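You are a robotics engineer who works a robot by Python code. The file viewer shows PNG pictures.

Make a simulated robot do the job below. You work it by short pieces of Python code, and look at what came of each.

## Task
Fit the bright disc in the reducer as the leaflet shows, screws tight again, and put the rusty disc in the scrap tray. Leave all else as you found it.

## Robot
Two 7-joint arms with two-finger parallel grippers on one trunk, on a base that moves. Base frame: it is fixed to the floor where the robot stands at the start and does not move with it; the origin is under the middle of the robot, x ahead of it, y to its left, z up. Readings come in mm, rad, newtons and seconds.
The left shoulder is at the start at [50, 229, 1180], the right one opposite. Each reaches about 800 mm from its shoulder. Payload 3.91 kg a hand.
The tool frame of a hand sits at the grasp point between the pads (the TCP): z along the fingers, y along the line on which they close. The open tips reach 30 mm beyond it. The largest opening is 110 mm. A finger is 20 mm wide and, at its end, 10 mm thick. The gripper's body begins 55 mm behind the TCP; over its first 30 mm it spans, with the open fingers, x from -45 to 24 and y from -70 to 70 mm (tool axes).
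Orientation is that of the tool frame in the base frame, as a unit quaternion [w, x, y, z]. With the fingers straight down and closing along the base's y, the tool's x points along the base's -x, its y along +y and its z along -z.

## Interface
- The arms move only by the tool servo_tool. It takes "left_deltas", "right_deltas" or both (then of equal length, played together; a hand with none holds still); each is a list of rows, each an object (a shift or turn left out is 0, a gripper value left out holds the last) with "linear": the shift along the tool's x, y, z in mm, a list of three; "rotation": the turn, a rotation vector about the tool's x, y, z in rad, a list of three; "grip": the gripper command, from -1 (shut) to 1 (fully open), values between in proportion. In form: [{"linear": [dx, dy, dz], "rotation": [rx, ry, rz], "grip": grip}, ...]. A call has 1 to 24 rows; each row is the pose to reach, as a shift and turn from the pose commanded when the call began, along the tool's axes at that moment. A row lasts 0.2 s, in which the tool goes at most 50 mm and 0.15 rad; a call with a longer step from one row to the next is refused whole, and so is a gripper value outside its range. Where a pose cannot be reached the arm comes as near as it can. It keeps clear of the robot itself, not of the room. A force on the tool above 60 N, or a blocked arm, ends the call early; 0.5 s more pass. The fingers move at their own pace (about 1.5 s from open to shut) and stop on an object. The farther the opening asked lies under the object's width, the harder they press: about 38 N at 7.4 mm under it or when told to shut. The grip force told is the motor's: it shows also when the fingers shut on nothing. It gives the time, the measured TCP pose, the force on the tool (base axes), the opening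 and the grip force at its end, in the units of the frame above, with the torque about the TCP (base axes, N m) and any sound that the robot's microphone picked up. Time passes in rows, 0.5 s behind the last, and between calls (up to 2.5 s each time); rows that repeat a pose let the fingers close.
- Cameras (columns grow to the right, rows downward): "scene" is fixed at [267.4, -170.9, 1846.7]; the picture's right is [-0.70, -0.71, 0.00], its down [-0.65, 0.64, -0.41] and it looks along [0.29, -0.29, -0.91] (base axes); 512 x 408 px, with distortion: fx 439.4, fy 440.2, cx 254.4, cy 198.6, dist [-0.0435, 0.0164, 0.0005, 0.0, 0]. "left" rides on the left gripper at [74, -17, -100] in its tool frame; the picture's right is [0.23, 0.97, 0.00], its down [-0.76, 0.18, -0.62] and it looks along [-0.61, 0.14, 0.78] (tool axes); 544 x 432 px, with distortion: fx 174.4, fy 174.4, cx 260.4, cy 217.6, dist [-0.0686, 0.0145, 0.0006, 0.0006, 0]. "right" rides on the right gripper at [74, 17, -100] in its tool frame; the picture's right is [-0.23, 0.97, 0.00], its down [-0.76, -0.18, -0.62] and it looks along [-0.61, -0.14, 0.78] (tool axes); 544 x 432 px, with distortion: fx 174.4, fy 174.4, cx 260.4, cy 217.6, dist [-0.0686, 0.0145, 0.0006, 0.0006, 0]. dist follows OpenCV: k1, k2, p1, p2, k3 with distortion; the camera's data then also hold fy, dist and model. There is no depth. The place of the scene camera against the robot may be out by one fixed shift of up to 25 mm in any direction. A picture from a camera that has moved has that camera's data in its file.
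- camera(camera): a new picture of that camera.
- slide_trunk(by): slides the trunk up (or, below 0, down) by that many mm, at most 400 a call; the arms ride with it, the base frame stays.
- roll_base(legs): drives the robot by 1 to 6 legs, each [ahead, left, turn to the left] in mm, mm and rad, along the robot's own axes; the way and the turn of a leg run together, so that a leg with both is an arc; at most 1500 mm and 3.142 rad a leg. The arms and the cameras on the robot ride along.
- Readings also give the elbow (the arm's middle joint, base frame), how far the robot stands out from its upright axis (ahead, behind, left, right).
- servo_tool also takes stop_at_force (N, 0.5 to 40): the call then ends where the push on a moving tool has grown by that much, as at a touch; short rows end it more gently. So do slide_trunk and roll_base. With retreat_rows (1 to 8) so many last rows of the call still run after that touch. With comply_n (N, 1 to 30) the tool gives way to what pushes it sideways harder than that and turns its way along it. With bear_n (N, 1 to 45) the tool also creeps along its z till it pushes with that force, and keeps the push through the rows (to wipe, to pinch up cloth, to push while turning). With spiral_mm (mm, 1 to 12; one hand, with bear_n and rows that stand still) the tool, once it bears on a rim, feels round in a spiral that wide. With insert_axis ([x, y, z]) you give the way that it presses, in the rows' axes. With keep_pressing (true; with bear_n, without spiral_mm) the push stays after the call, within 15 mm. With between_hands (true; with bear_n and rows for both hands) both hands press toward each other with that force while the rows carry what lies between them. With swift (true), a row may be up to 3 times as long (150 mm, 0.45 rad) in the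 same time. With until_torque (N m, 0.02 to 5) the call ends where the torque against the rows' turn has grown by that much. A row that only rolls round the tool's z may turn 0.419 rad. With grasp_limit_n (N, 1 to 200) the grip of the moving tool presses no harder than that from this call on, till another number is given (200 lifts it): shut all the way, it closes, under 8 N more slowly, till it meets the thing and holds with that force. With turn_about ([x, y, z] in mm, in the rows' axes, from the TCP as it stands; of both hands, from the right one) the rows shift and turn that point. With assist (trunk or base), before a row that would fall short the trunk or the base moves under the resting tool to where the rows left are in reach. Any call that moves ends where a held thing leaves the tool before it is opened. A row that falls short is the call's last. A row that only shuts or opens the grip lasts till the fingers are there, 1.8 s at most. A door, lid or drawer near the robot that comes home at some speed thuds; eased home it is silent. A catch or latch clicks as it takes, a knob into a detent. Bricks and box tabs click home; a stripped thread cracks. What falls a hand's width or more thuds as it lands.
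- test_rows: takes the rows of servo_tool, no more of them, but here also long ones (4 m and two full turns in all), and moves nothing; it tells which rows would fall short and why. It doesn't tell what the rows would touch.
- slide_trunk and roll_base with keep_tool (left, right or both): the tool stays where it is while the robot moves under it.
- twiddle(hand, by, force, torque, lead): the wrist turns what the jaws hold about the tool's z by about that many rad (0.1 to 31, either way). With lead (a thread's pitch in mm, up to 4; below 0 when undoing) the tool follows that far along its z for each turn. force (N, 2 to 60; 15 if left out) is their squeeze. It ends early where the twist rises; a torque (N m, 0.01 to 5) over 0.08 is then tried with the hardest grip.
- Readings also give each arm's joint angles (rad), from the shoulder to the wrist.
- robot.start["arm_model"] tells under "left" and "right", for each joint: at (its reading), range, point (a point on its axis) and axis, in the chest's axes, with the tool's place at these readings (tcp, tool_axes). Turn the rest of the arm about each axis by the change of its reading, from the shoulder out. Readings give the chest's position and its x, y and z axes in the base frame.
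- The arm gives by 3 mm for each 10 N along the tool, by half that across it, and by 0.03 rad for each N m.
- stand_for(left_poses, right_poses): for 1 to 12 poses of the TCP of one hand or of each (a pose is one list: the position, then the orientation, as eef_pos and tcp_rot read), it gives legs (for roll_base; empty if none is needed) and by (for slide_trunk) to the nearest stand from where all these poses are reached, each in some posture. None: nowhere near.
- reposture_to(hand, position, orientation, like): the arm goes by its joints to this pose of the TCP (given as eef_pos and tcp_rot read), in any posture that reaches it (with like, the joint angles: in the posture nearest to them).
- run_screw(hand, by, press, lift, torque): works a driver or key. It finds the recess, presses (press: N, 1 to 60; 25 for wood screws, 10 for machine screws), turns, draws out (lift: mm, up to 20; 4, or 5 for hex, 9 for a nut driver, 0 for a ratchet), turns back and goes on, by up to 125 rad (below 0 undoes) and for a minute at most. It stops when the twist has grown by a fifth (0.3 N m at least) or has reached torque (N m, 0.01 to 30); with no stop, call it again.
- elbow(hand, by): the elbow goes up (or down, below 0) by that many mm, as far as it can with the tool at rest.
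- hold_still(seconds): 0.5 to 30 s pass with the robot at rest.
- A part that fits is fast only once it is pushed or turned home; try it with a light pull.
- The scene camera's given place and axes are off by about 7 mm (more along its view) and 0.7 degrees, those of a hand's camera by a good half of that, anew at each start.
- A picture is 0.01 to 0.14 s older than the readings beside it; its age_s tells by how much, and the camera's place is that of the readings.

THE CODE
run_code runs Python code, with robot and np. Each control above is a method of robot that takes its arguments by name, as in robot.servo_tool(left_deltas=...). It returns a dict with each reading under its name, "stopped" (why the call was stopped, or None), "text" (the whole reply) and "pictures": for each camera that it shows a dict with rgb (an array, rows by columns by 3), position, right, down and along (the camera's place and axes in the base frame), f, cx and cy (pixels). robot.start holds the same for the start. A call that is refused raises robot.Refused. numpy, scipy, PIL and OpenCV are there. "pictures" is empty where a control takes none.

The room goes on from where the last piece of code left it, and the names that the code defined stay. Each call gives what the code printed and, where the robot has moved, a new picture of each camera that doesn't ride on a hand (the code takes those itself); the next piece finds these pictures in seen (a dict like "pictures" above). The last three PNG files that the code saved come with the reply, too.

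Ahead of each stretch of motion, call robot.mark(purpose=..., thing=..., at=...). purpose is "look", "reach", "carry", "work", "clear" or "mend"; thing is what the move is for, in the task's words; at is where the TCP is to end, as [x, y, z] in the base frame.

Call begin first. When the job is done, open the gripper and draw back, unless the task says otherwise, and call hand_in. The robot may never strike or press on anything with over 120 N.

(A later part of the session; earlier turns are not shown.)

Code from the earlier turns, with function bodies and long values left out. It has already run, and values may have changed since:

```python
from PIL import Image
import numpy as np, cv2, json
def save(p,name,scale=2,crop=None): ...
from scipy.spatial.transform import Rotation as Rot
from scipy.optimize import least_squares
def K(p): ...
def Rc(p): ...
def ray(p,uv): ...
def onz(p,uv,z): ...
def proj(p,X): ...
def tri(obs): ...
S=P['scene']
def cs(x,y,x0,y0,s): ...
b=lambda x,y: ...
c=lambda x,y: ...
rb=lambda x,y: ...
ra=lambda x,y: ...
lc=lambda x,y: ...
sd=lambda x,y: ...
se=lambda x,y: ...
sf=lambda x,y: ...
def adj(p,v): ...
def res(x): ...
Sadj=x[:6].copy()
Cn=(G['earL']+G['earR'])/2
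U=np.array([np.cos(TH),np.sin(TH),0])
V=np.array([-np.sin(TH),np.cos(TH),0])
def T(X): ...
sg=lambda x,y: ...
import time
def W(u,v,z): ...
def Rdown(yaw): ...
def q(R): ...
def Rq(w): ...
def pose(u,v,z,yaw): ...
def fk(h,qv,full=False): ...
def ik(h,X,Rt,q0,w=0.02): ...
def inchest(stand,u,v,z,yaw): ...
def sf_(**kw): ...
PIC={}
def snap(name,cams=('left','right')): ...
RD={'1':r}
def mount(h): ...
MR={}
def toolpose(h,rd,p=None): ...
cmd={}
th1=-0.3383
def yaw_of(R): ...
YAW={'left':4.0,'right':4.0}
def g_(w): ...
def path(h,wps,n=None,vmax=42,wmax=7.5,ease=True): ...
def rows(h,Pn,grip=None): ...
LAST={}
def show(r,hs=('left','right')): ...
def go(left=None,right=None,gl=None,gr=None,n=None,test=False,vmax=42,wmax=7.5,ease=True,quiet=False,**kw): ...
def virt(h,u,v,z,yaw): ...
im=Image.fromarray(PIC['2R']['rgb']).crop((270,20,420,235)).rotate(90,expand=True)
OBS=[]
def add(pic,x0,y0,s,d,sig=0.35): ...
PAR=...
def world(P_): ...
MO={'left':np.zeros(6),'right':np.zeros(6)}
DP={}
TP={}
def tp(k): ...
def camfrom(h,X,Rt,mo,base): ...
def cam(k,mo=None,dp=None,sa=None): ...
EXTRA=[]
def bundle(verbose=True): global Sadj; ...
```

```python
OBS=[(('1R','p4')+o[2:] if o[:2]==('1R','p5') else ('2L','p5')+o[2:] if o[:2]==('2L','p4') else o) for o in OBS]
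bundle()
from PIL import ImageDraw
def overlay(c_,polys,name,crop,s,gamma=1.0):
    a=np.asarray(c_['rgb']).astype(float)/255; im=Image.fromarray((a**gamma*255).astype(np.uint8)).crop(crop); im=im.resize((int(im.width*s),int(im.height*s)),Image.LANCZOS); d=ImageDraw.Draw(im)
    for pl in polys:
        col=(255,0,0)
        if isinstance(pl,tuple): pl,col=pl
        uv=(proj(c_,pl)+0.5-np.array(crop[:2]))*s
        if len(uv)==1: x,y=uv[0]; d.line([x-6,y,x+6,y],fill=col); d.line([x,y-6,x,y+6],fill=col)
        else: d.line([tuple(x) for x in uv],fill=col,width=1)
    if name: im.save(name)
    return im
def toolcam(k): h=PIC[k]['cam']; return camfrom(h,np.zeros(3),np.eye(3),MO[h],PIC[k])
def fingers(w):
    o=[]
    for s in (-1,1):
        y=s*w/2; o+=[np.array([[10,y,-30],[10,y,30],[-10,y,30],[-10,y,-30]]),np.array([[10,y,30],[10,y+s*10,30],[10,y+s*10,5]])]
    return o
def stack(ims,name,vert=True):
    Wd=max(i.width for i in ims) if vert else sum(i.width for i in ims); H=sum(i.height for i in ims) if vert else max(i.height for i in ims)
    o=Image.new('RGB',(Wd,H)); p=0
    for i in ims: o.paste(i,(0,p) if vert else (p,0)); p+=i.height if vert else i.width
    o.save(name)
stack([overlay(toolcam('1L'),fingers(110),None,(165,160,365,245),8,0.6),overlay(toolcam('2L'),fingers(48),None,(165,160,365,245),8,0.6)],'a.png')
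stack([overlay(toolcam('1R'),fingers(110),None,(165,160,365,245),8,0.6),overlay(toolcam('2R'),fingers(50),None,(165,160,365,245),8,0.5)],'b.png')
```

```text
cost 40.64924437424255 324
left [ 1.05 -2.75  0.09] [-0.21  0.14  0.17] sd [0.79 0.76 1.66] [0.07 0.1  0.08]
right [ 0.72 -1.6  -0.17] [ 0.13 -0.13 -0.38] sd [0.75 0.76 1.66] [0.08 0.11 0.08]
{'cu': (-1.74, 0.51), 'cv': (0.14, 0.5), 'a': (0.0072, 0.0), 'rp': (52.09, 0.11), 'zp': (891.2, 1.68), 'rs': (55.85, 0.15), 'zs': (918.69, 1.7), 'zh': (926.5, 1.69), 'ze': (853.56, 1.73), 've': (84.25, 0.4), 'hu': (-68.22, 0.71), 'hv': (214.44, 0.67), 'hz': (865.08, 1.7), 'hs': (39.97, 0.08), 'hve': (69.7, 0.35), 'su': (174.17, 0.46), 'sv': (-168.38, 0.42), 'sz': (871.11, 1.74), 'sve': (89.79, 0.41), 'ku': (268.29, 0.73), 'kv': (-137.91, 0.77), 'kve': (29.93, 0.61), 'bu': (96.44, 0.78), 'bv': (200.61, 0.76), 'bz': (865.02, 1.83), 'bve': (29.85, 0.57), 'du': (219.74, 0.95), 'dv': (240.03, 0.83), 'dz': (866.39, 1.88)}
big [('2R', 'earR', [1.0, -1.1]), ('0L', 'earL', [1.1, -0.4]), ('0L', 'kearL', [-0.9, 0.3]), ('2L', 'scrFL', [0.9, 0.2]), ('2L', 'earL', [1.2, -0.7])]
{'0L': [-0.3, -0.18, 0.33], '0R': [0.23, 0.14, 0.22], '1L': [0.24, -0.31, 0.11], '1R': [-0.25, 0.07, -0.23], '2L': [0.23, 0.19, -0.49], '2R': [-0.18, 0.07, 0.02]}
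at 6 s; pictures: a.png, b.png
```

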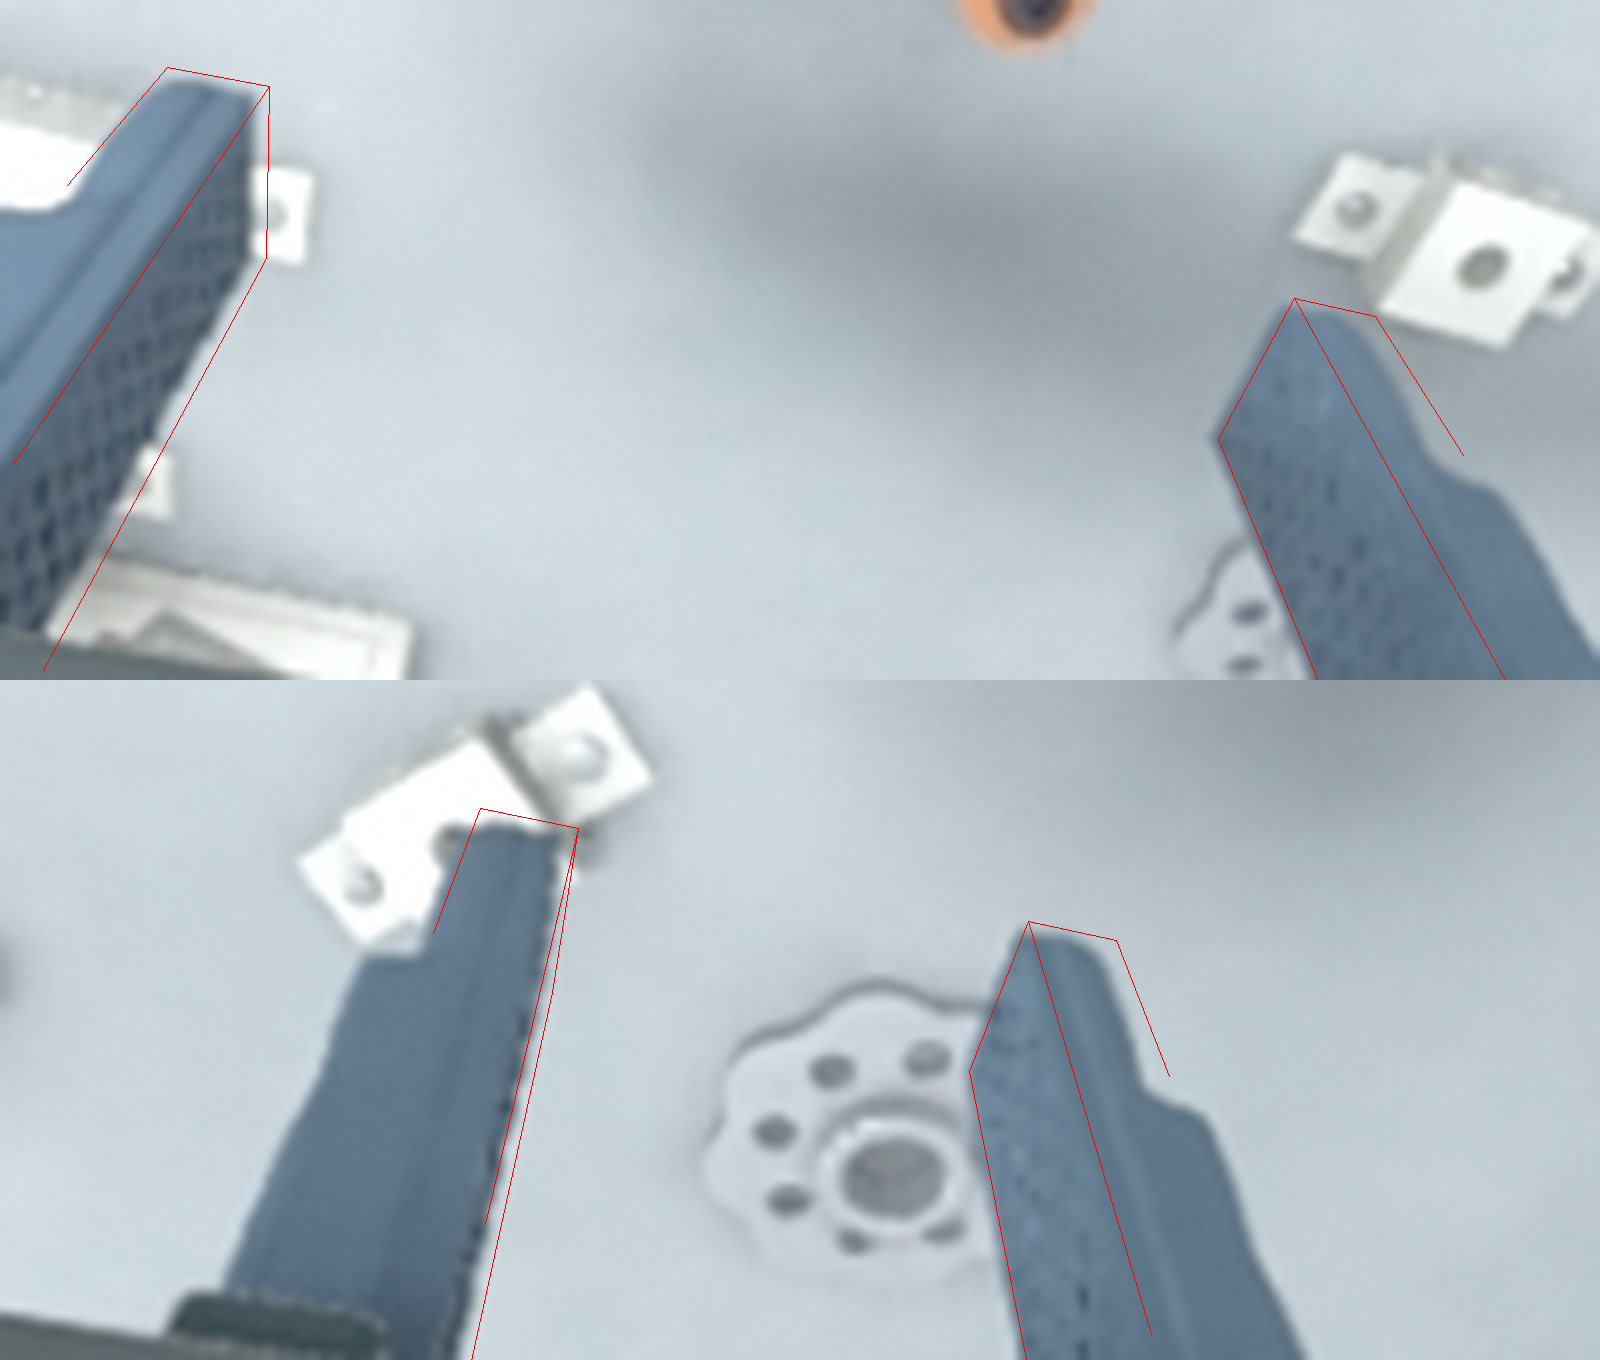

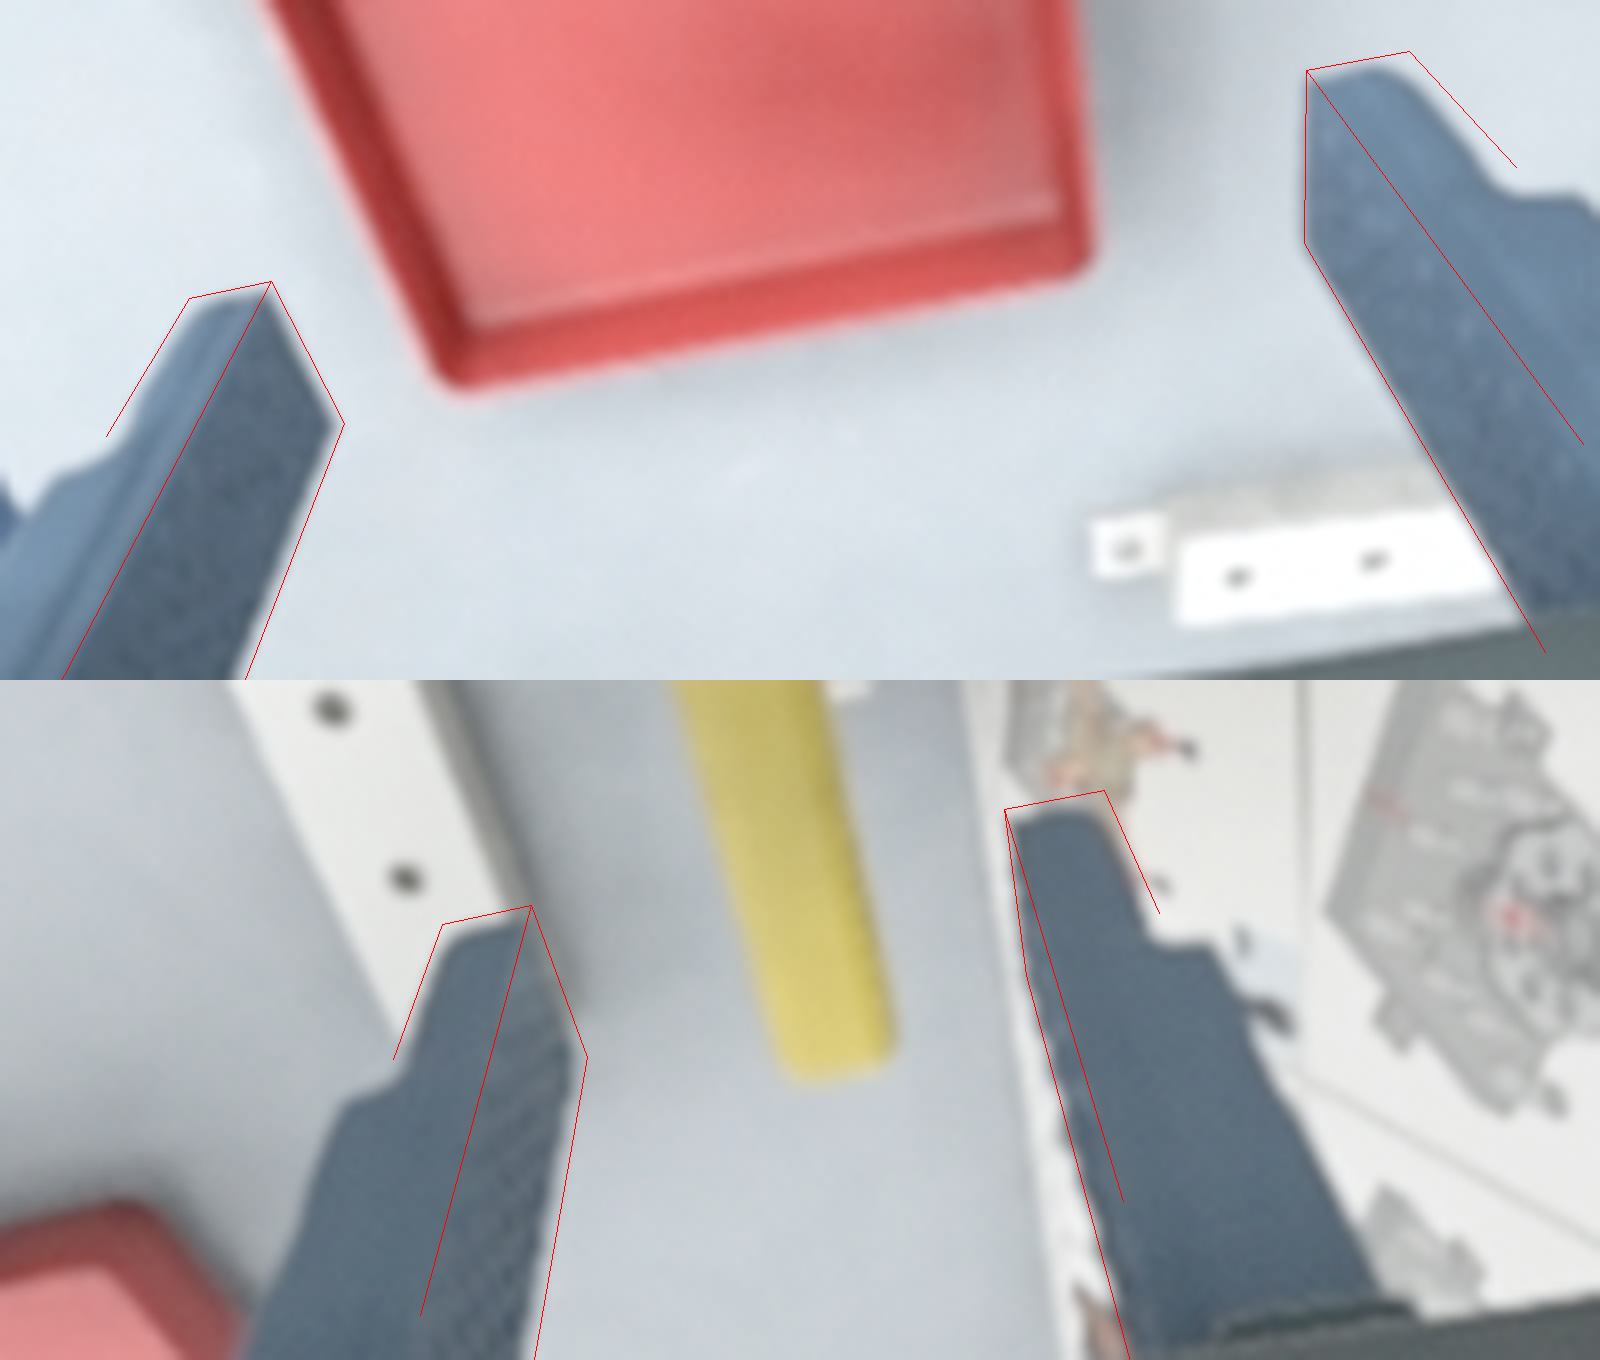

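```python
FO=[('left',110,-1,1,(252,96)),('left',110,-1,-1,(248,262)),('left',110,1,1,(1286,304)),('left',110,1,-1,(1214,438)),
('left',47.8,-1,1,(558,158)),('left',47.8,1,1,(1023,251)),('left',47.8,1,-1,(970,390)),
('right',110,-1,1,(266,294)),('right',110,-1,-1,(336,424)),('right',110,1,1,(1308,82)),('right',110,1,-1,(1306,243)),
('right',50,-1,1,(524,243)),('right',50,-1,-1,(574,370)),('right',50,1,1,(1008,144))]
PAR.update(fw=9.5,fg=0.3,fz=30)
def fing(mo,P_,dp):
    r=[]
    for h,w,s,sx,uv in FO:
        c_=camfrom(h,np.zeros(3),np.eye(3),mo[h],PIC['1'+h[0].upper()])
        r+=list((proj(c_,[sx*P_['fw'],s*(w/2+P_['fg']),P_['fz']])[0]-cs(*uv,165,160,8))/0.4)
    return np.array(r+[(P_['fw']-9.7)/0.6,(P_['fg']-0.2)/0.3,(P_['fz']-29.8)/0.4])
EXTRA[:]=[fing]
bundle(); print(fing(MO,PAR,DP)*0.4)
def box(c0,hu,hv,hz,yaw=0):
    Rz=Rot.from_euler('z',np.radians(yaw)); o=[]
    cn=lambda a,b,c_: W(*(np.array(c0)+Rz.apply([a*hu,b*hv,c_*hz])))
    for c_ in (-1,1): o.append(np.array([cn(1,1,c_),cn(1,-1,c_),cn(-1,-1,c_),cn(-1,1,c_),cn(1,1,c_)]))
    for a,b in [(1,1),(1,-1),(-1,1),(-1,-1)]: o.append(np.array([cn(a,b,-1),cn(a,b,1)]))
    return o
from scipy.ndimage import map_coordinates
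def outline(k,crop,fn,thr):
    a=PIC[k]['rgb'][crop[1]:crop[3],crop[0]:crop[2]].astype(float); m=fn(a); m=cv2.resize(m,None,fx=8,fy=8,interpolation=cv2.INTER_CUBIC)
    cs_,_=cv2.findContours((m>thr).astype(np.uint8),cv2.RETR_EXTERNAL,cv2.CHAIN_APPROX_NONE); c_=max(cs_,key=len)[:,0]
    return (c_+0.5)/8-0.5+np.array(crop[:2])
yel=lambda a:(a[...,0]+a[...,1])/2-a[...,2]
oS=outline('0S',(238,96,284,124),yel,85); oR=outline('2R',(235,120,285,218),yel,45)
from scipy.spatial import ConvexHull
def sdhull(pts,q_):
    H=ConvexHull(pts); return (q_@H.equations[:,:2].T+H.equations[:,2]).max(1)
sph=np.array([[np.cos(a)*np.cos(e),np.sin(a)*np.cos(e),np.sin(e)] for a in np.linspace(0,2*np.pi,16,endpoint=False) for e in np.linspace(-1.57,1.57,9)])
def rbox(x):
    u,v,z,yaw,hu,hv,hz,rr=x; cn=np.array([[a*(hu-rr),b*(hv-rr),c_*(hz-rr)] for a in(-1,1) for b in (-1,1) for c_ in (-1,1)])
    p=Rot.from_euler('z',yaw).apply((cn[:,None]+rr*sph[None]).reshape(-1,3))+[u,v,z]
    return Cn+p[:,:1]*U+p[:,1:2]*V+p[:,2:]*np.array([0,0,1])
cS,cR=cam('0S'),cam('2R')
s=least_squares(lambda x:np.r_[sdhull(proj(cS,rbox(x)),oS[::6]),sdhull(proj(cR,rbox(x)),oR[::10])],[268,-138,978,0,8,41,8,3],diff_step=None,loss='soft_l1',f_scale=0.5,x_scale=[1,1,1,.02,1,1,1,1])
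print(s.x,np.degrees(s.x[3]),np.sqrt(np.mean(s.fun**2))); KEY=s.x
ku,kv=PAR['ku'],PAR['kv']
pl=box(KEY[:3],*KEY[4:7],np.degrees(KEY[3]))+[(b_,(0,255,0)) for b_ in box([ku,kv,871],15,15,20,0.4)]+[(np.array([W(ku,kv,855),W(ku,kv,990)]),(0,0,255))]
stack([overlay(cS,pl,None,(235,95,290,155),14),overlay(cR,pl,None,(235,110,290,215),8)],'a.png',False)
```

```text
cost 52.44428251715483 355
left [ 1.57 -1.69  0.24] [-0.22  0.11  0.2 ] sd [0.43 0.26 0.66] [0.07 0.1  0.06]
right [ 1.27 -0.95 -0.17] [ 0.16 -0.15 -0.36] sd [0.44 0.26 0.65] [0.07 0.09 0.06]
{'cu': (-1.84, 0.36), 'cv': (0.82, 0.3), 'a': (0.0068, 0.0), 'rp': (52.15, 0.1), 'zp': (890.76, 0.7), 'rs': (55.92, 0.15), 'zs': (918.31, 0.75), 'zh': (926.12, 0.75), 'ze': (853.04, 0.8), 've': (84.37, 0.39), 'hu': (-68.28, 0.47), 'hv': (215.45, 0.35), 'hz': (864.52, 0.72), 'hs': (40.03, 0.07), 'hve': (69.81, 0.34), 'su': (174.31, 0.38), 'sv': (-168.04, 0.36), 'sz': (870.64, 0.81), 'sve': (89.92, 0.4), 'ku': (268.63, 0.64), 'kv': (-137.58, 0.73), 'kve': (29.98, 0.61), 'bu': (96.61, 0.6), 'bv': (201.52, 0.55), 'bz': (864.48, 0.98), 'bve': (29.9, 0.57), 'du': (220.13, 0.79), 'dv': (240.94, 0.62), 'dz': (865.9, 1.05), 'fw': (9.25, 0.12), 'fg': (0.65, 0.19), 'fz': (29.8, 0.39)}
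big [('2R', 'earR', [1.0, -1.1]), ('0L', 'earL', [1.1, -0.4]), ('0L', 'kearL', [-0.8, 0.3]), ('2L', 'scrFL', [0.9, 0.2]), ('2L', 'earL', [1.2, -0.7])]
{'0L': [-0.04, -0.08, 0.37], '0R': [0.23, 0.28, 0.22], '1L': [0.38, -0.77, 0.13], '1R': [-0.26, -0.07, -0.24], '2L': [-0.03, 0.36, -0.48], '2R': [-0.28, 0.14, -0.02]}
[-0.15  0.02  0.21 -0.87  0.13  0.53  0.45  0.04  0.36 -0.07 -0.3   0.09 -0.4  -0.    0.04 -0.05 -0.23  0.08 -0.03  0.11  0.04 -0.04  0.05 -0.47
  0.37  1.04 -0.12 -0.32 -0.3   0.6  -0.  ]
[ 269.28 -137.72  977.88    0.01    8.49   41.43    9.59    4.23] 0.3324477129094732 0.18919402635861463
at 6 s; pictures: a.png
```

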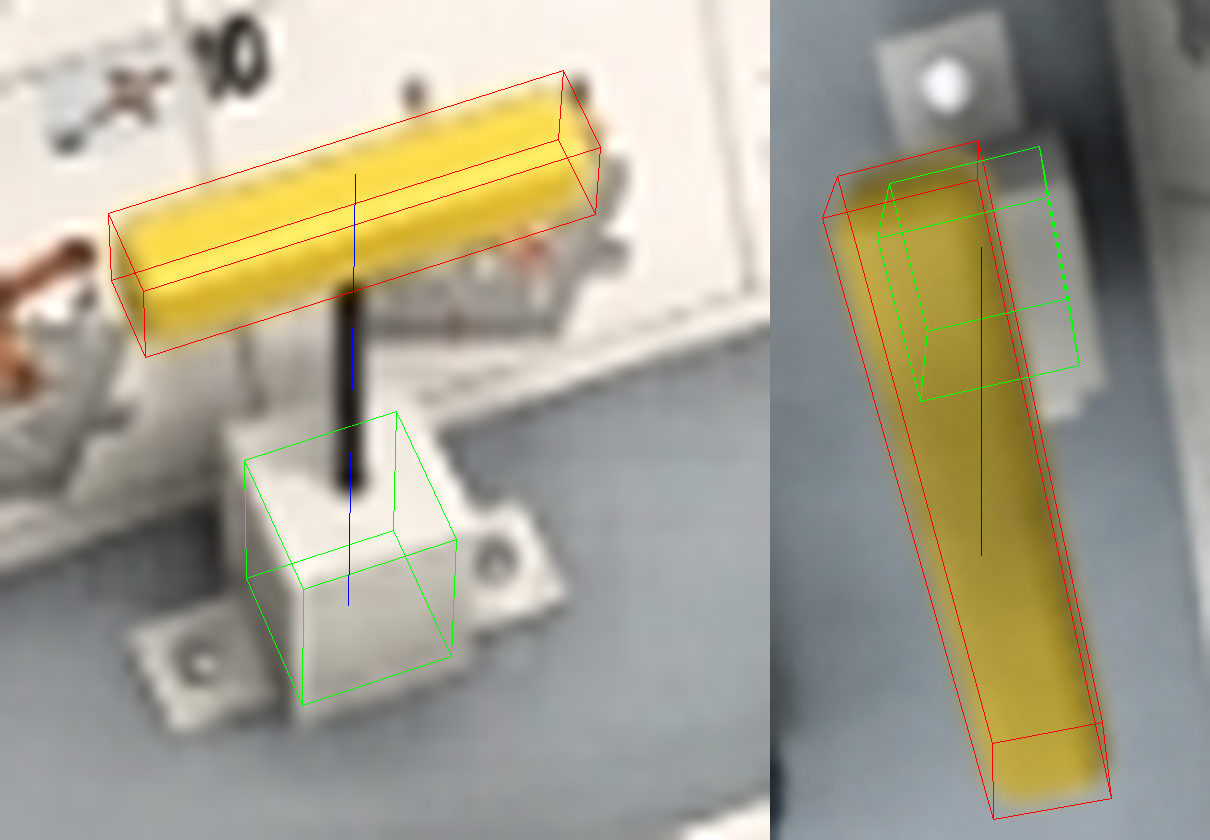

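```python
def grip(h,w=None,g=None,nrows=1,**kw):
    g=g_(w) if g is None else g
    r=robot.servo_tool(**{h+'_deltas':[dict(grip=float(g))]*nrows},**kw); LAST['r']=r; show(r,(h,)); return r
KG=(269.2,-137.5,985,-89.7)
robot.mark(purpose='reach',thing='hex key',at=[float(a) for a in W(*KG[:3])])
r=go(right=[KG],gr=g_(34),n=4)
r=grip('right',g=-1)
RD['3']=r; snap('3',('right',))
robot.mark(purpose='carry',thing='hex key',at=[float(a) for a in W(KG[0],KG[1],1062)])
r=go(right=[(KG[0],KG[1],1062,KG[3])],n=6)
RD['4']=r; snap('4',('right','left','scene'))
stack([overlay(cam('4S'),[],None,(225,60,305,160),9),overlay(cam('4R'),[],None,(215,100,315,250),6),overlay(cam('3R'),[],None,(215,100,315,250),6)],'a.png',False)
```

```text
right: pos [ 269.79 -139.29  985.  ] cmd [ 269.2 -137.5  985. ] yaw -90.0 tilt [0.13 0.19] F [ 0.9  -0.81 -0.3 ] M [0.   0.04 0.02] w 33.7 gf 0.1 q [ 1.45  0.41 -1.33  0.95 -1.77  1.66 -0.98]
t 6.8 stopped None chest z 1182.3 {"right joints allow a turn about the tool's z of": [4.014, -1.92]}
right: pos [ 269.79 -139.29  984.9 ] cmd [ 269.2 -137.5  985. ] yaw -89.5 tilt [0.12 0.19] F [ 0.83  0.36 -0.3 ] M [-0.01 -0.03 -0.01] w 17.1 gf 38.1 q [ 1.45  0.41 -1.33  0.95 -1.77  1.66 -0.99]
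t 7.5 stopped None chest z 1182.3 {'left_mean force': [-0.08, -0.16, -0.36], 'right_mean force': [-0.01, -0.09, 0.33], "right joints allow a turn about the tool's z of": [4.014, -1.92]}
right: pos [ 268.97 -137.9  1061.9 ] cmd [ 269.2 -137.5 1062. ] yaw -89.6 tilt [0.13 0.19] F [ 0.07 -0.41 -1.5 ] M [ 0.02 -0.    0.01] w 17.1 gf 37.9 q [ 1.58  0.38 -1.3   0.91 -1.73  1.79 -1.  ]
t 9.6 stopped None chest z 1182.3 {"right joints allow a turn about the tool's z of": [4.014, -1.92]}
at 10 s; pictures: scene, a.png
```

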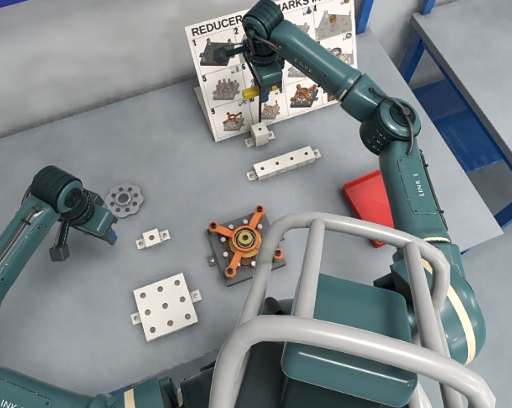

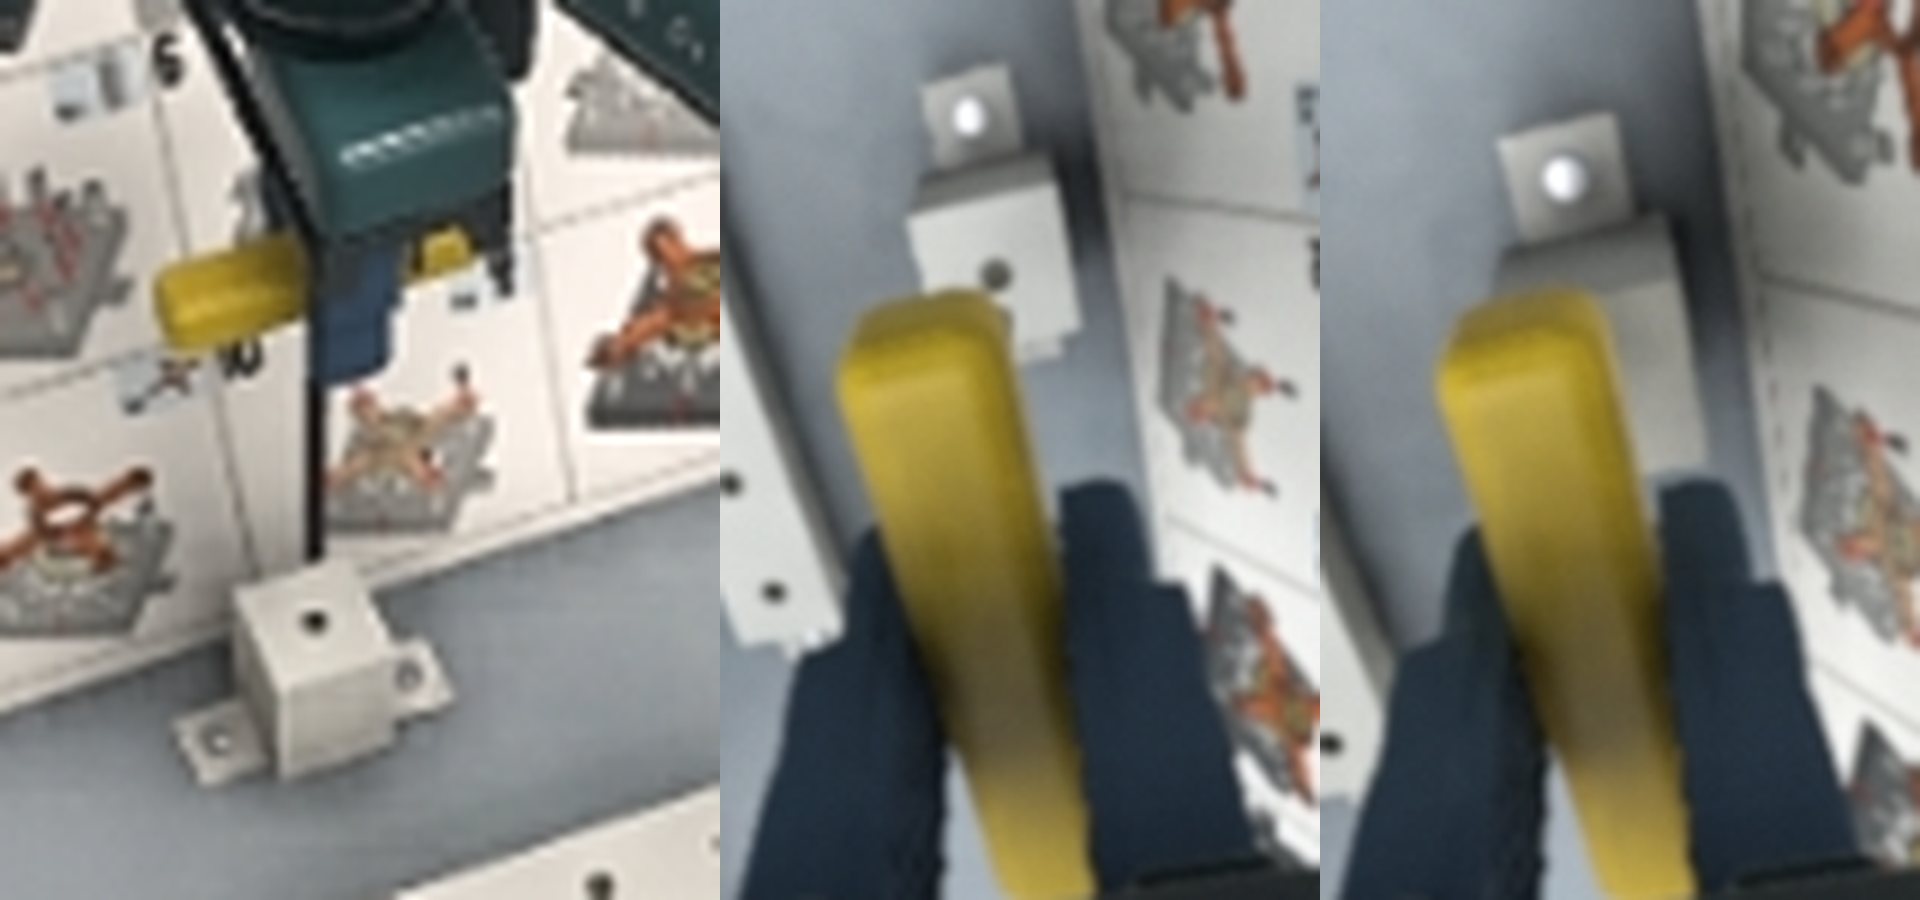

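```python
Xh,e=tri([(cam('4S'),cs(315,621,225,60,9)),(cam('4R'),cs(275,274,215,100,6))]); print('hole',T(Xh),e)
for z in [925,928,931,934,937]: print(T(onz(cam('4S'),cs(314.5,555,225,60,9),z)))
X4,R4=tp('4R'); print(T(X4), T(X4+R4@[0,0,130]))
for k in '234':
    A=np.array(RD[k]['chest axes']).T; print(RD[k]['chest position'],T(tp(k+'R')[0]),T(Rot.from_euler('z',th1).apply(fk('right',RD[k]['right_joint angles'])[0])+[217.5,-221.8,1182.3]))
w=world(PAR); SC={n:T(w['scr'+n]) for n in ['FL','FR','BL','BR']}; print(SC)
for n in SC:
    r=go(right=[(150,-100,1068,-100),(*SC[n][:2],1056,-120)],test=True)
```

```text
hole [ 268.9  -136.62  898.17] [1.0, 1.0]
[ 272.94 -138.66  925.  ]
[ 271.03 -137.9   928.  ]
[ 269.12 -137.14  931.  ]
[ 267.2  -136.38  934.  ]
[ 265.29 -135.62  937.  ]
[ 269.96 -138.08 1062.17] [ 270.16 -137.65  932.17]
[218.8, -223.0, 1182.3] [ 269.7  -138.1  1045.02] [ 268.46 -137.   1046.46]
[218.8, -222.9, 1182.3] [ 270.19 -138.73  985.7 ] [ 268.37 -137.63  986.55]
[218.8, -223.0, 1182.3] [ 269.96 -138.08 1062.17] [ 268.39 -137.48 1063.08]
{'FL': array([-58.14,  56.36, 918.31]), 'FR': array([-57.38, -55.48, 918.31]), 'BL': array([ 53.69,  57.12, 918.31]), 'BR': array([ 54.45, -54.72, 918.31])}
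11 every row is in reach
10 every row is in reach
9 every row is in reach
8 every row is in reach
at 10 s; pictures: scene
```

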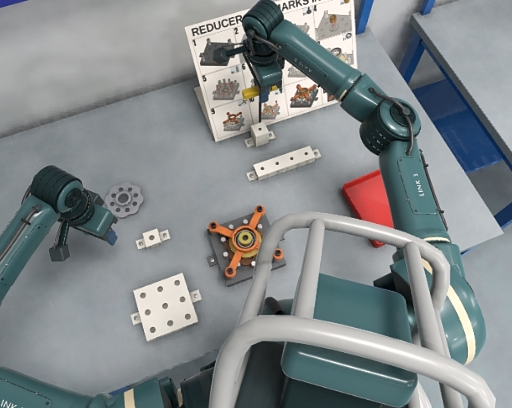

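```python
KL=131.5
def rebase(h,X=None,R=None,yaw=None):
    if X is not None: cmd[h]=(np.array(X),cmd[h][1] if R is None else R)
    if yaw is not None: YAW[h]=yaw
tg=(SC['BR'][0],SC['BR'][1],918.3+KL+6,-165)
robot.mark(purpose='carry',thing='hex key to the back right screw',at=[float(a) for a in W(*tg[:3])])
r=go(right=[(120,-80,1068,-142),tg])
RD['5']=r; snap('5',('right','left','scene'))
def circ(u,v,z,rad,n=40): t=np.linspace(0,2*np.pi,n); return np.array([W(u+rad*np.cos(a),v+rad*np.sin(a),z) for a in t])
def keyline(k):
    X,Rt=tp(k); return (np.array([X+Rt@[0,0,20],X+Rt@[0,0,KL]]),(0,255,0))
pl=[circ(*SC[n],5) for n in SC]+[keyline('5R')]
stack([overlay(cam('5L'),pl,None,(10,190,140,290),8),overlay(cam('5R'),pl,None,(130,40,400,250),4)],'a.png',False)
```

```text
right: pos [  53.74  -55.9  1055.3 ] cmd [  54.45  -54.72 1055.8 ] yaw -165.0 tilt [ 0.04 -0.11] F [1.02 0.66 0.3 ] M [ 0.04  0.04 -0.02] w 17.1 gf 37.8 q [ 1.59  0.59 -1.38  1.93 -1.48  1.76  1.16]
t 12.4 stopped None chest z 1179.1 {"right joints allow a turn about the tool's z of": [1.745, -4.014]}
at 12 s; pictures: scene
```

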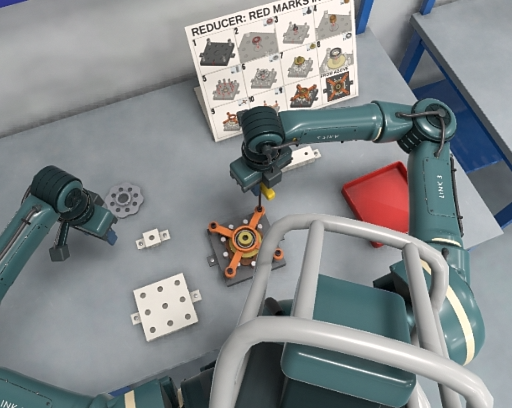

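```python
stack([overlay(cam('5L'),pl,None,(50,190,140,270),10),overlay(cam('5S'),pl,None,(235,175,285,235),13)],'a.png',False)
overlay(cam('5R'),pl,'b.png',(130,40,400,250),5)
```

```text
at 12 s; pictures: a.png, b.png
```

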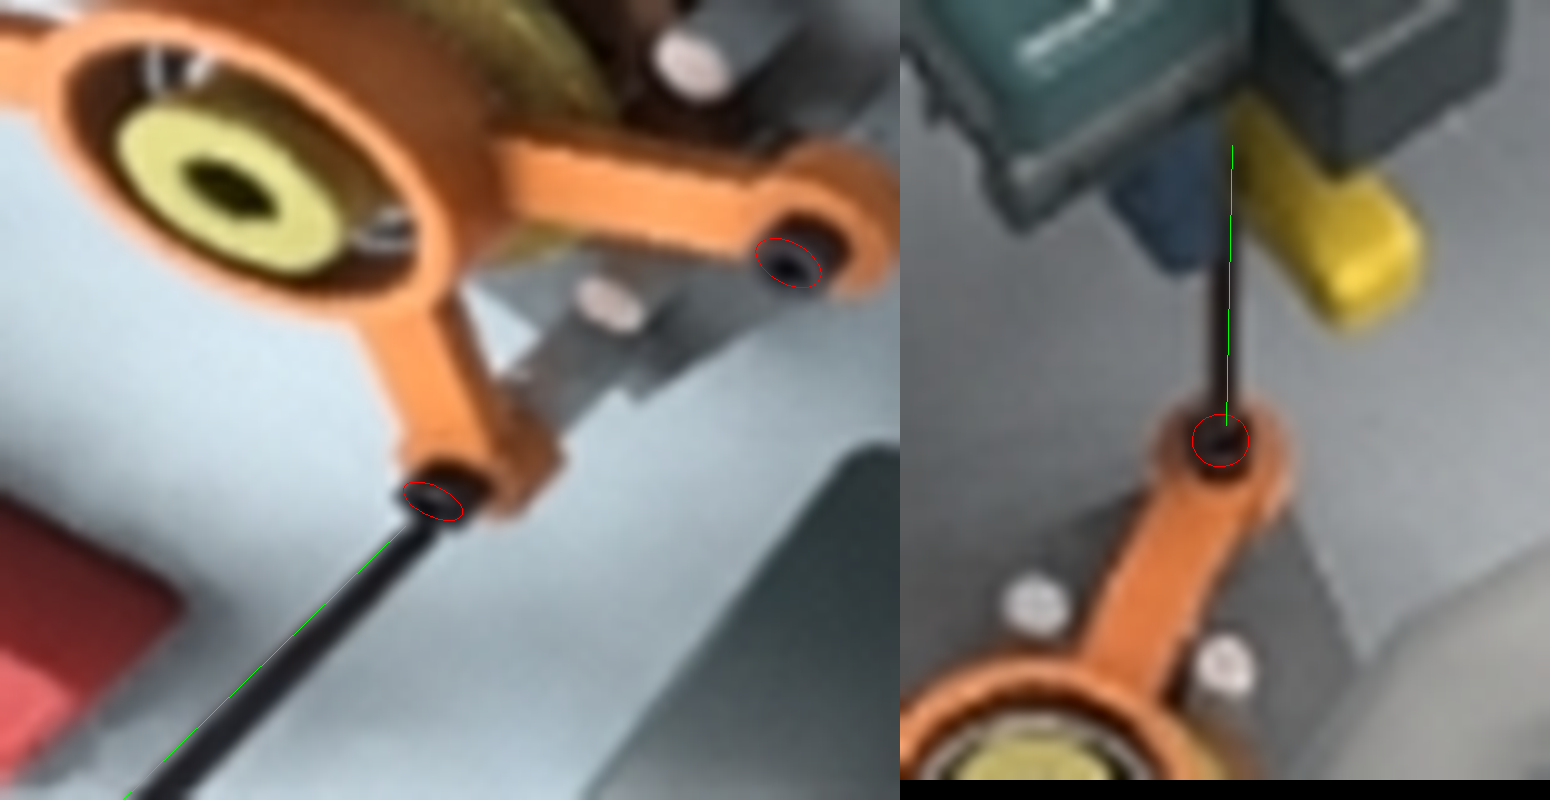

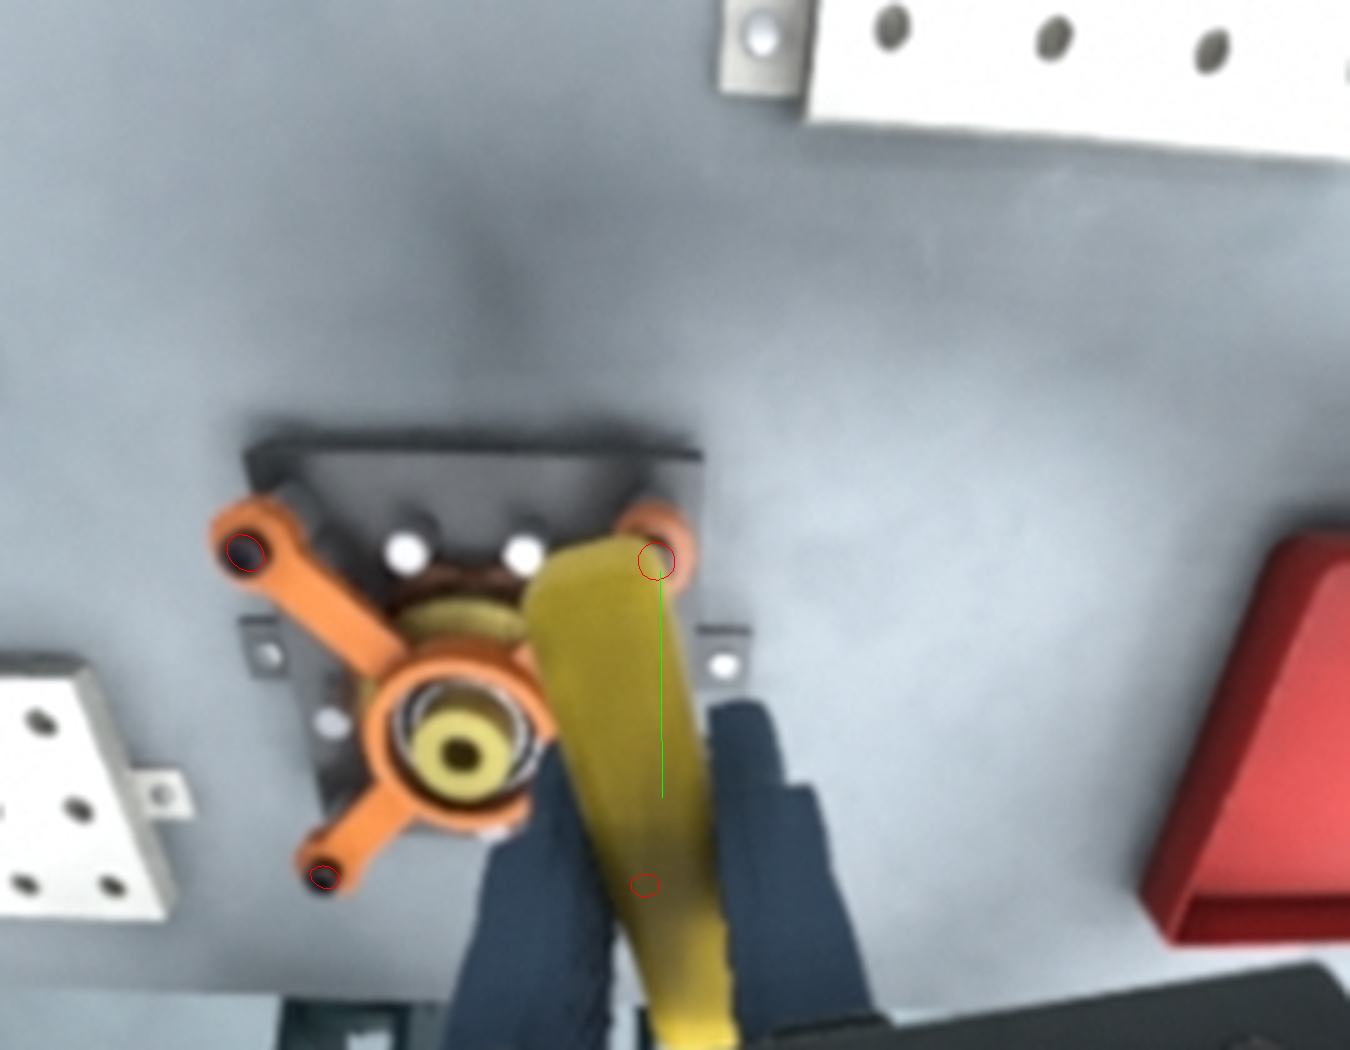

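```python
def shaft_off(k,u,v,zs,half=7):
    """lateral offset (mm, horizontal, across the view) of a dark upright shaft from the vertical through (u,v)"""
    c_=cam(k); d=W(u,v,0)-c_['position']; d[2]=0; d/=np.linalg.norm(d); nrm=np.array([-d[1],d[0],0])
    g=PIC[k]['rgb'].astype(float).mean(2); ts=np.linspace(-half,half,57); out=[]
    for z in zs:
        pr=np.mean([map_coordinates(g,proj(c_,W(u,v,z+dz)+ts[:,None]*nrm)[:,::-1].T,order=3) for dz in (-2,0,2)],0)
        i=np.argmin(pr); lo=pr[i]
        l=i
        while l>0 and pr[l]<(lo+pr[:i+1].max())/2: l-=1
        rr=i
        while rr<56 and pr[rr]<(lo+pr[i:].max())/2: rr+=1
        out.append((z,round((ts[l]+ts[rr])/2,2),round(ts[rr]-ts[l],1)))
    return np.array([nrm@U,nrm@V]),out
print(shaft_off('5L',*SC['BR'][:2],[930,940,950,960,970,980],8))
print(shaft_off('5S',*SC['BR'][:2],[945,955,965,975],8))
print(shaft_off('4S',269.2,-137.5,[940,950,960,980,990],8))
print(shaft_off('0S',269.2,-137.5,[905,915,930,945],8))
print(T(tp('5R')[0]),T(tp('5R')[0]+tp('5R')[1]@[0,0,KL]))
```

```text
(array([0.99, 0.11]), [(930, np.float64(2.29), np.float64(5.7)), (940, np.float64(2.43), np.float64(5.4)), (950, np.float64(2.29), np.float64(5.7)), (960, np.float64(2.43), np.float64(5.4)), (970, np.float64(2.29), np.float64(5.7)), (980, np.float64(2.57), np.float64(5.7))])
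(array([0.37, 0.93]), [(945, np.float64(-0.29), np.float64(5.1)), (955, np.float64(-0.14), np.float64(4.9)), (965, np.float64(-0.14), np.float64(4.9)), (975, np.float64(-0.0), np.float64(5.1))])
(array([0.37, 0.93]), [(940, np.float64(0.43), np.float64(5.4)), (950, np.float64(0.43), np.float64(5.4)), (960, np.float64(0.57), np.float64(5.1)), (980, np.float64(0.29), np.float64(5.7)), (990, np.float64(0.57), np.float64(5.7))])
(array([0.37, 0.93]), [(905, np.float64(-0.0), np.float64(5.7)), (915, np.float64(0.14), np.float64(5.4)), (930, np.float64(0.29), np.float64(5.1)), (945, np.float64(0.57), np.float64(5.1))])
[  54.26  -55.46 1055.86] [ 54.25 -55.73 924.36]
at 12 s; pictures: none, as the robot has not moved
```

```python
tg=(SC['BR'][0]-1.7,SC['BR'][1]+0.7,918.3+KL+5,-165)
robot.mark(purpose='work',thing='back right screw: undo',at=[float(a) for a in W(*tg[:3])])
r=go(right=[tg])
t0=time.time()
r=robot.run_screw(hand='right',by=-25,press=10,lift=5); print(r['text']); print(time.time()-t0)
show(r,('right',))
RD['6']=r; snap('6',('right','left','scene'))
pl=[circ(*SC[n],5) for n in SC]+[keyline('6R')]
stack([overlay(cam('6L'),pl,None,(50,190,140,270),10),overlay(cam('6S'),pl,None,(235,175,285,235),13)],'a.png',False)
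```

```text
right: pos [  52.4   -55.07 1053.4 ] cmd [  52.75  -54.02 1054.8 ] yaw -165.0 tilt [-0.11 -0.04] F [-0.24 -0.21 -1.  ] M [ 0.01 -0.01 -0.02] w 17.1 gf 38.0 q [ 1.59  0.59 -1.38  1.94 -1.48  1.76  1.16]
t 13.2 stopped None chest z 1179.0 {"right joints allow a turn about the tool's z of": [1.745, -4.014]}
t: 74.9
left_eef_pos: [722.1, -151.2, 1030.5]
left_tcp_rot: [0.001, 0.54, 0.841, -0.001]
left_force: [0.3, -0.2, -0.5]
left_moment: [-0.02, 0.01, -0.02]
left_width: 47.5
left_gripper_force: 0.1
left_joint angles: [1.679, 0.908, -1.562, 1.827, 1.66, -1.642, 0.119]
left_elbow: [611.2, 129.0, 1196.9]
right_eef_pos: [562.7, -452.6, 1057.6]
right_tcp_rot: [0.01, -0.014, 1.0, -0.001]
right_force: [0.1, -0.5, -0.7]
right_moment: [0.05, -0.03, 0.0]
right_width: 17.1
right_gripper_force: 37.7
right_joint angles: [1.573, 0.585, -1.328, 1.939, -1.497, 1.787, -2.145]
right_elbow: [390.7, -690.2, 1176.6]
trunk travel left (down, up): [-394.0, 109.0]
robot x, y, heading: [218.2, -222.0, -0.338]
stands out: [509.0, 295.0, 523.0, 447.0]
chest position: [217.2, -223.0, 1173.2]
chest axes: [[0.9432, -0.3322, 0.0], [0.3322, 0.9432, 0.0], [0.0001, 0.0, 1.0]]
turned: -15.987
98.12315917015076
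right: pos [  53.94  -54.84 1057.6 ] cmd [  52.75  -54.02 1054.8 ] yaw 25.0 tilt [1.09 0.36] F [ 0.29 -0.42 -0.7 ] M [ 0.06 -0.01  0.  ] w 17.1 gf 37.7 q [ 1.57  0.58 -1.33  1.94 -1.5   1.79 -2.15]
t 74.9 stopped None chest z 1173.2 {'turned': -15.987}
at 75 s; pictures: scene, a.png
```

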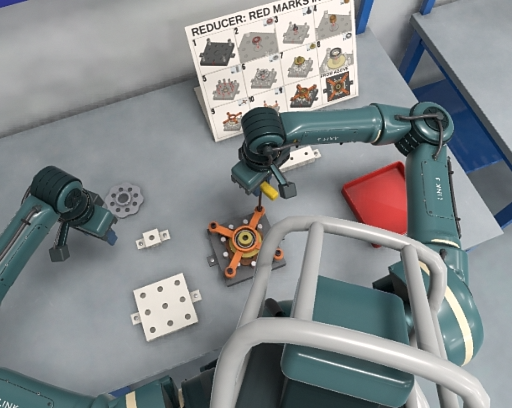

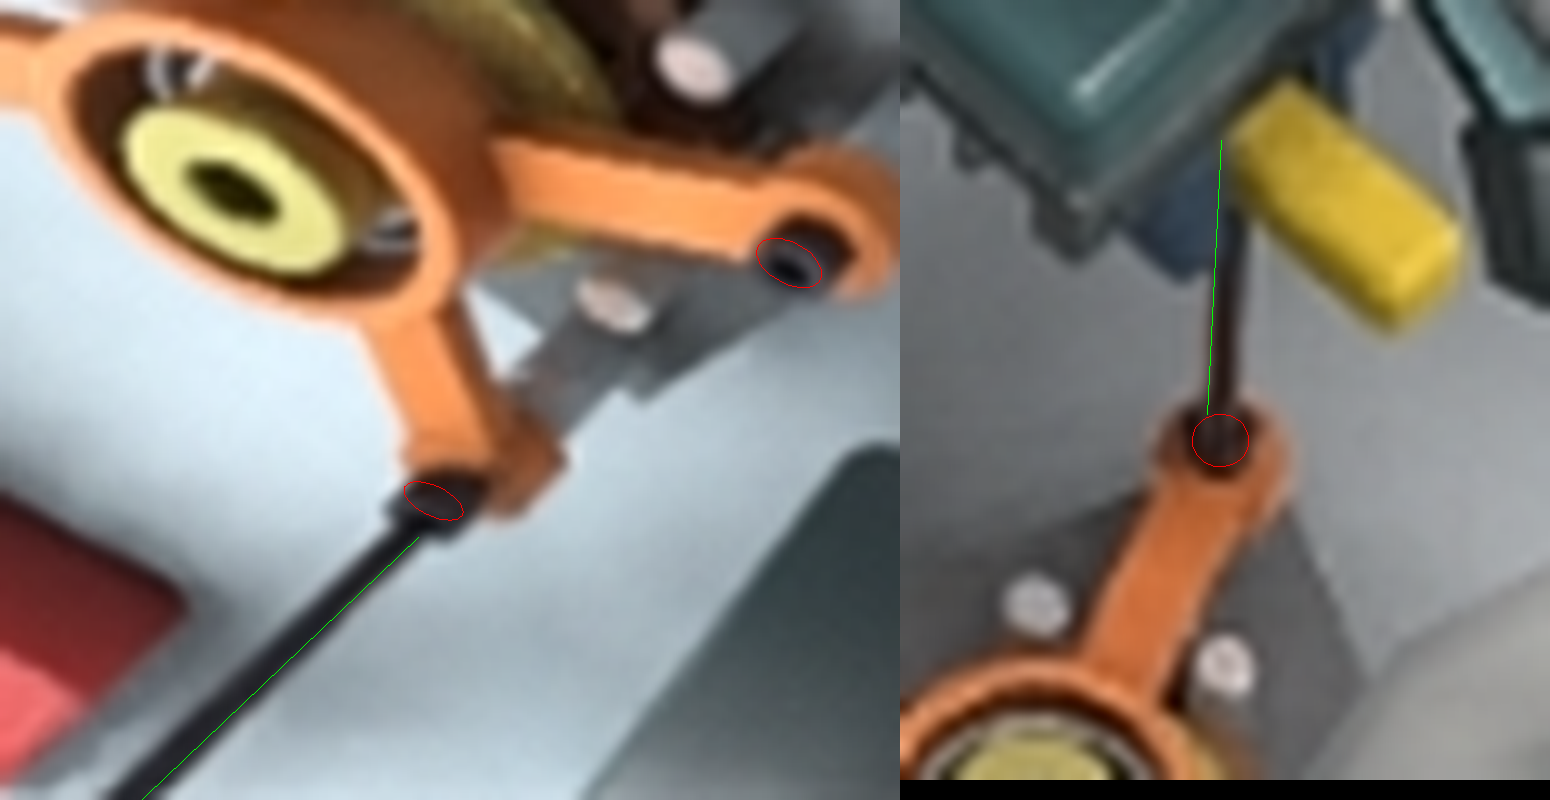

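```python
print(shaft_off('6L',*SC['BR'][:2],[935,940,950,960,970,980],8))
print(shaft_off('6S',*SC['BR'][:2],[945,955,965,975],8))
X,Rt=tp('6R'); print(T(X),[T(X+Rt@[0,0,d]) for d in (78,108,KL)])
u_,v_=SC['BR'][:2]
ims=[]
for k in ['2L','6L']:
    pl=[(circ(u_,v_,918.3+dz,5),col) for dz,col in [(-6,(0,0,255)),(0,(255,0,0)),(3,(0,255,0)),(6,(255,255,0))]]
    ims.append(overlay(cam(k),pl,None,(80,228,112,252),24,0.7))
stack(ims,'a.png',False)
overlay(cam('6R'),[circ(*SC[n],5) for n in SC]+[keyline('6R')],'b.png',(130,10,400,250),5)
```

```text
(array([0.99, 0.11]), [(935, np.float64(0.71), np.float64(5.4)), (940, np.float64(0.43), np.float64(5.4)), (950, np.float64(0.43), np.float64(5.4)), (960, np.float64(0.14), np.float64(5.4)), (970, np.float64(-0.29), np.float64(5.7)), (980, np.float64(-0.43), np.float64(6.0))])
(array([0.37, 0.93]), [(945, np.float64(-0.29), np.float64(5.1)), (955, np.float64(-0.29), np.float64(5.1)), (965, np.float64(-0.29), np.float64(5.1)), (975, np.float64(-0.43), np.float64(5.4))])
[  54.36  -54.05 1057.83] [array([ 55.77, -53.47, 979.84]), array([ 56.31, -53.25, 949.85]), array([ 56.73, -53.07, 926.35])]
at 75 s; pictures: a.png, b.png
```

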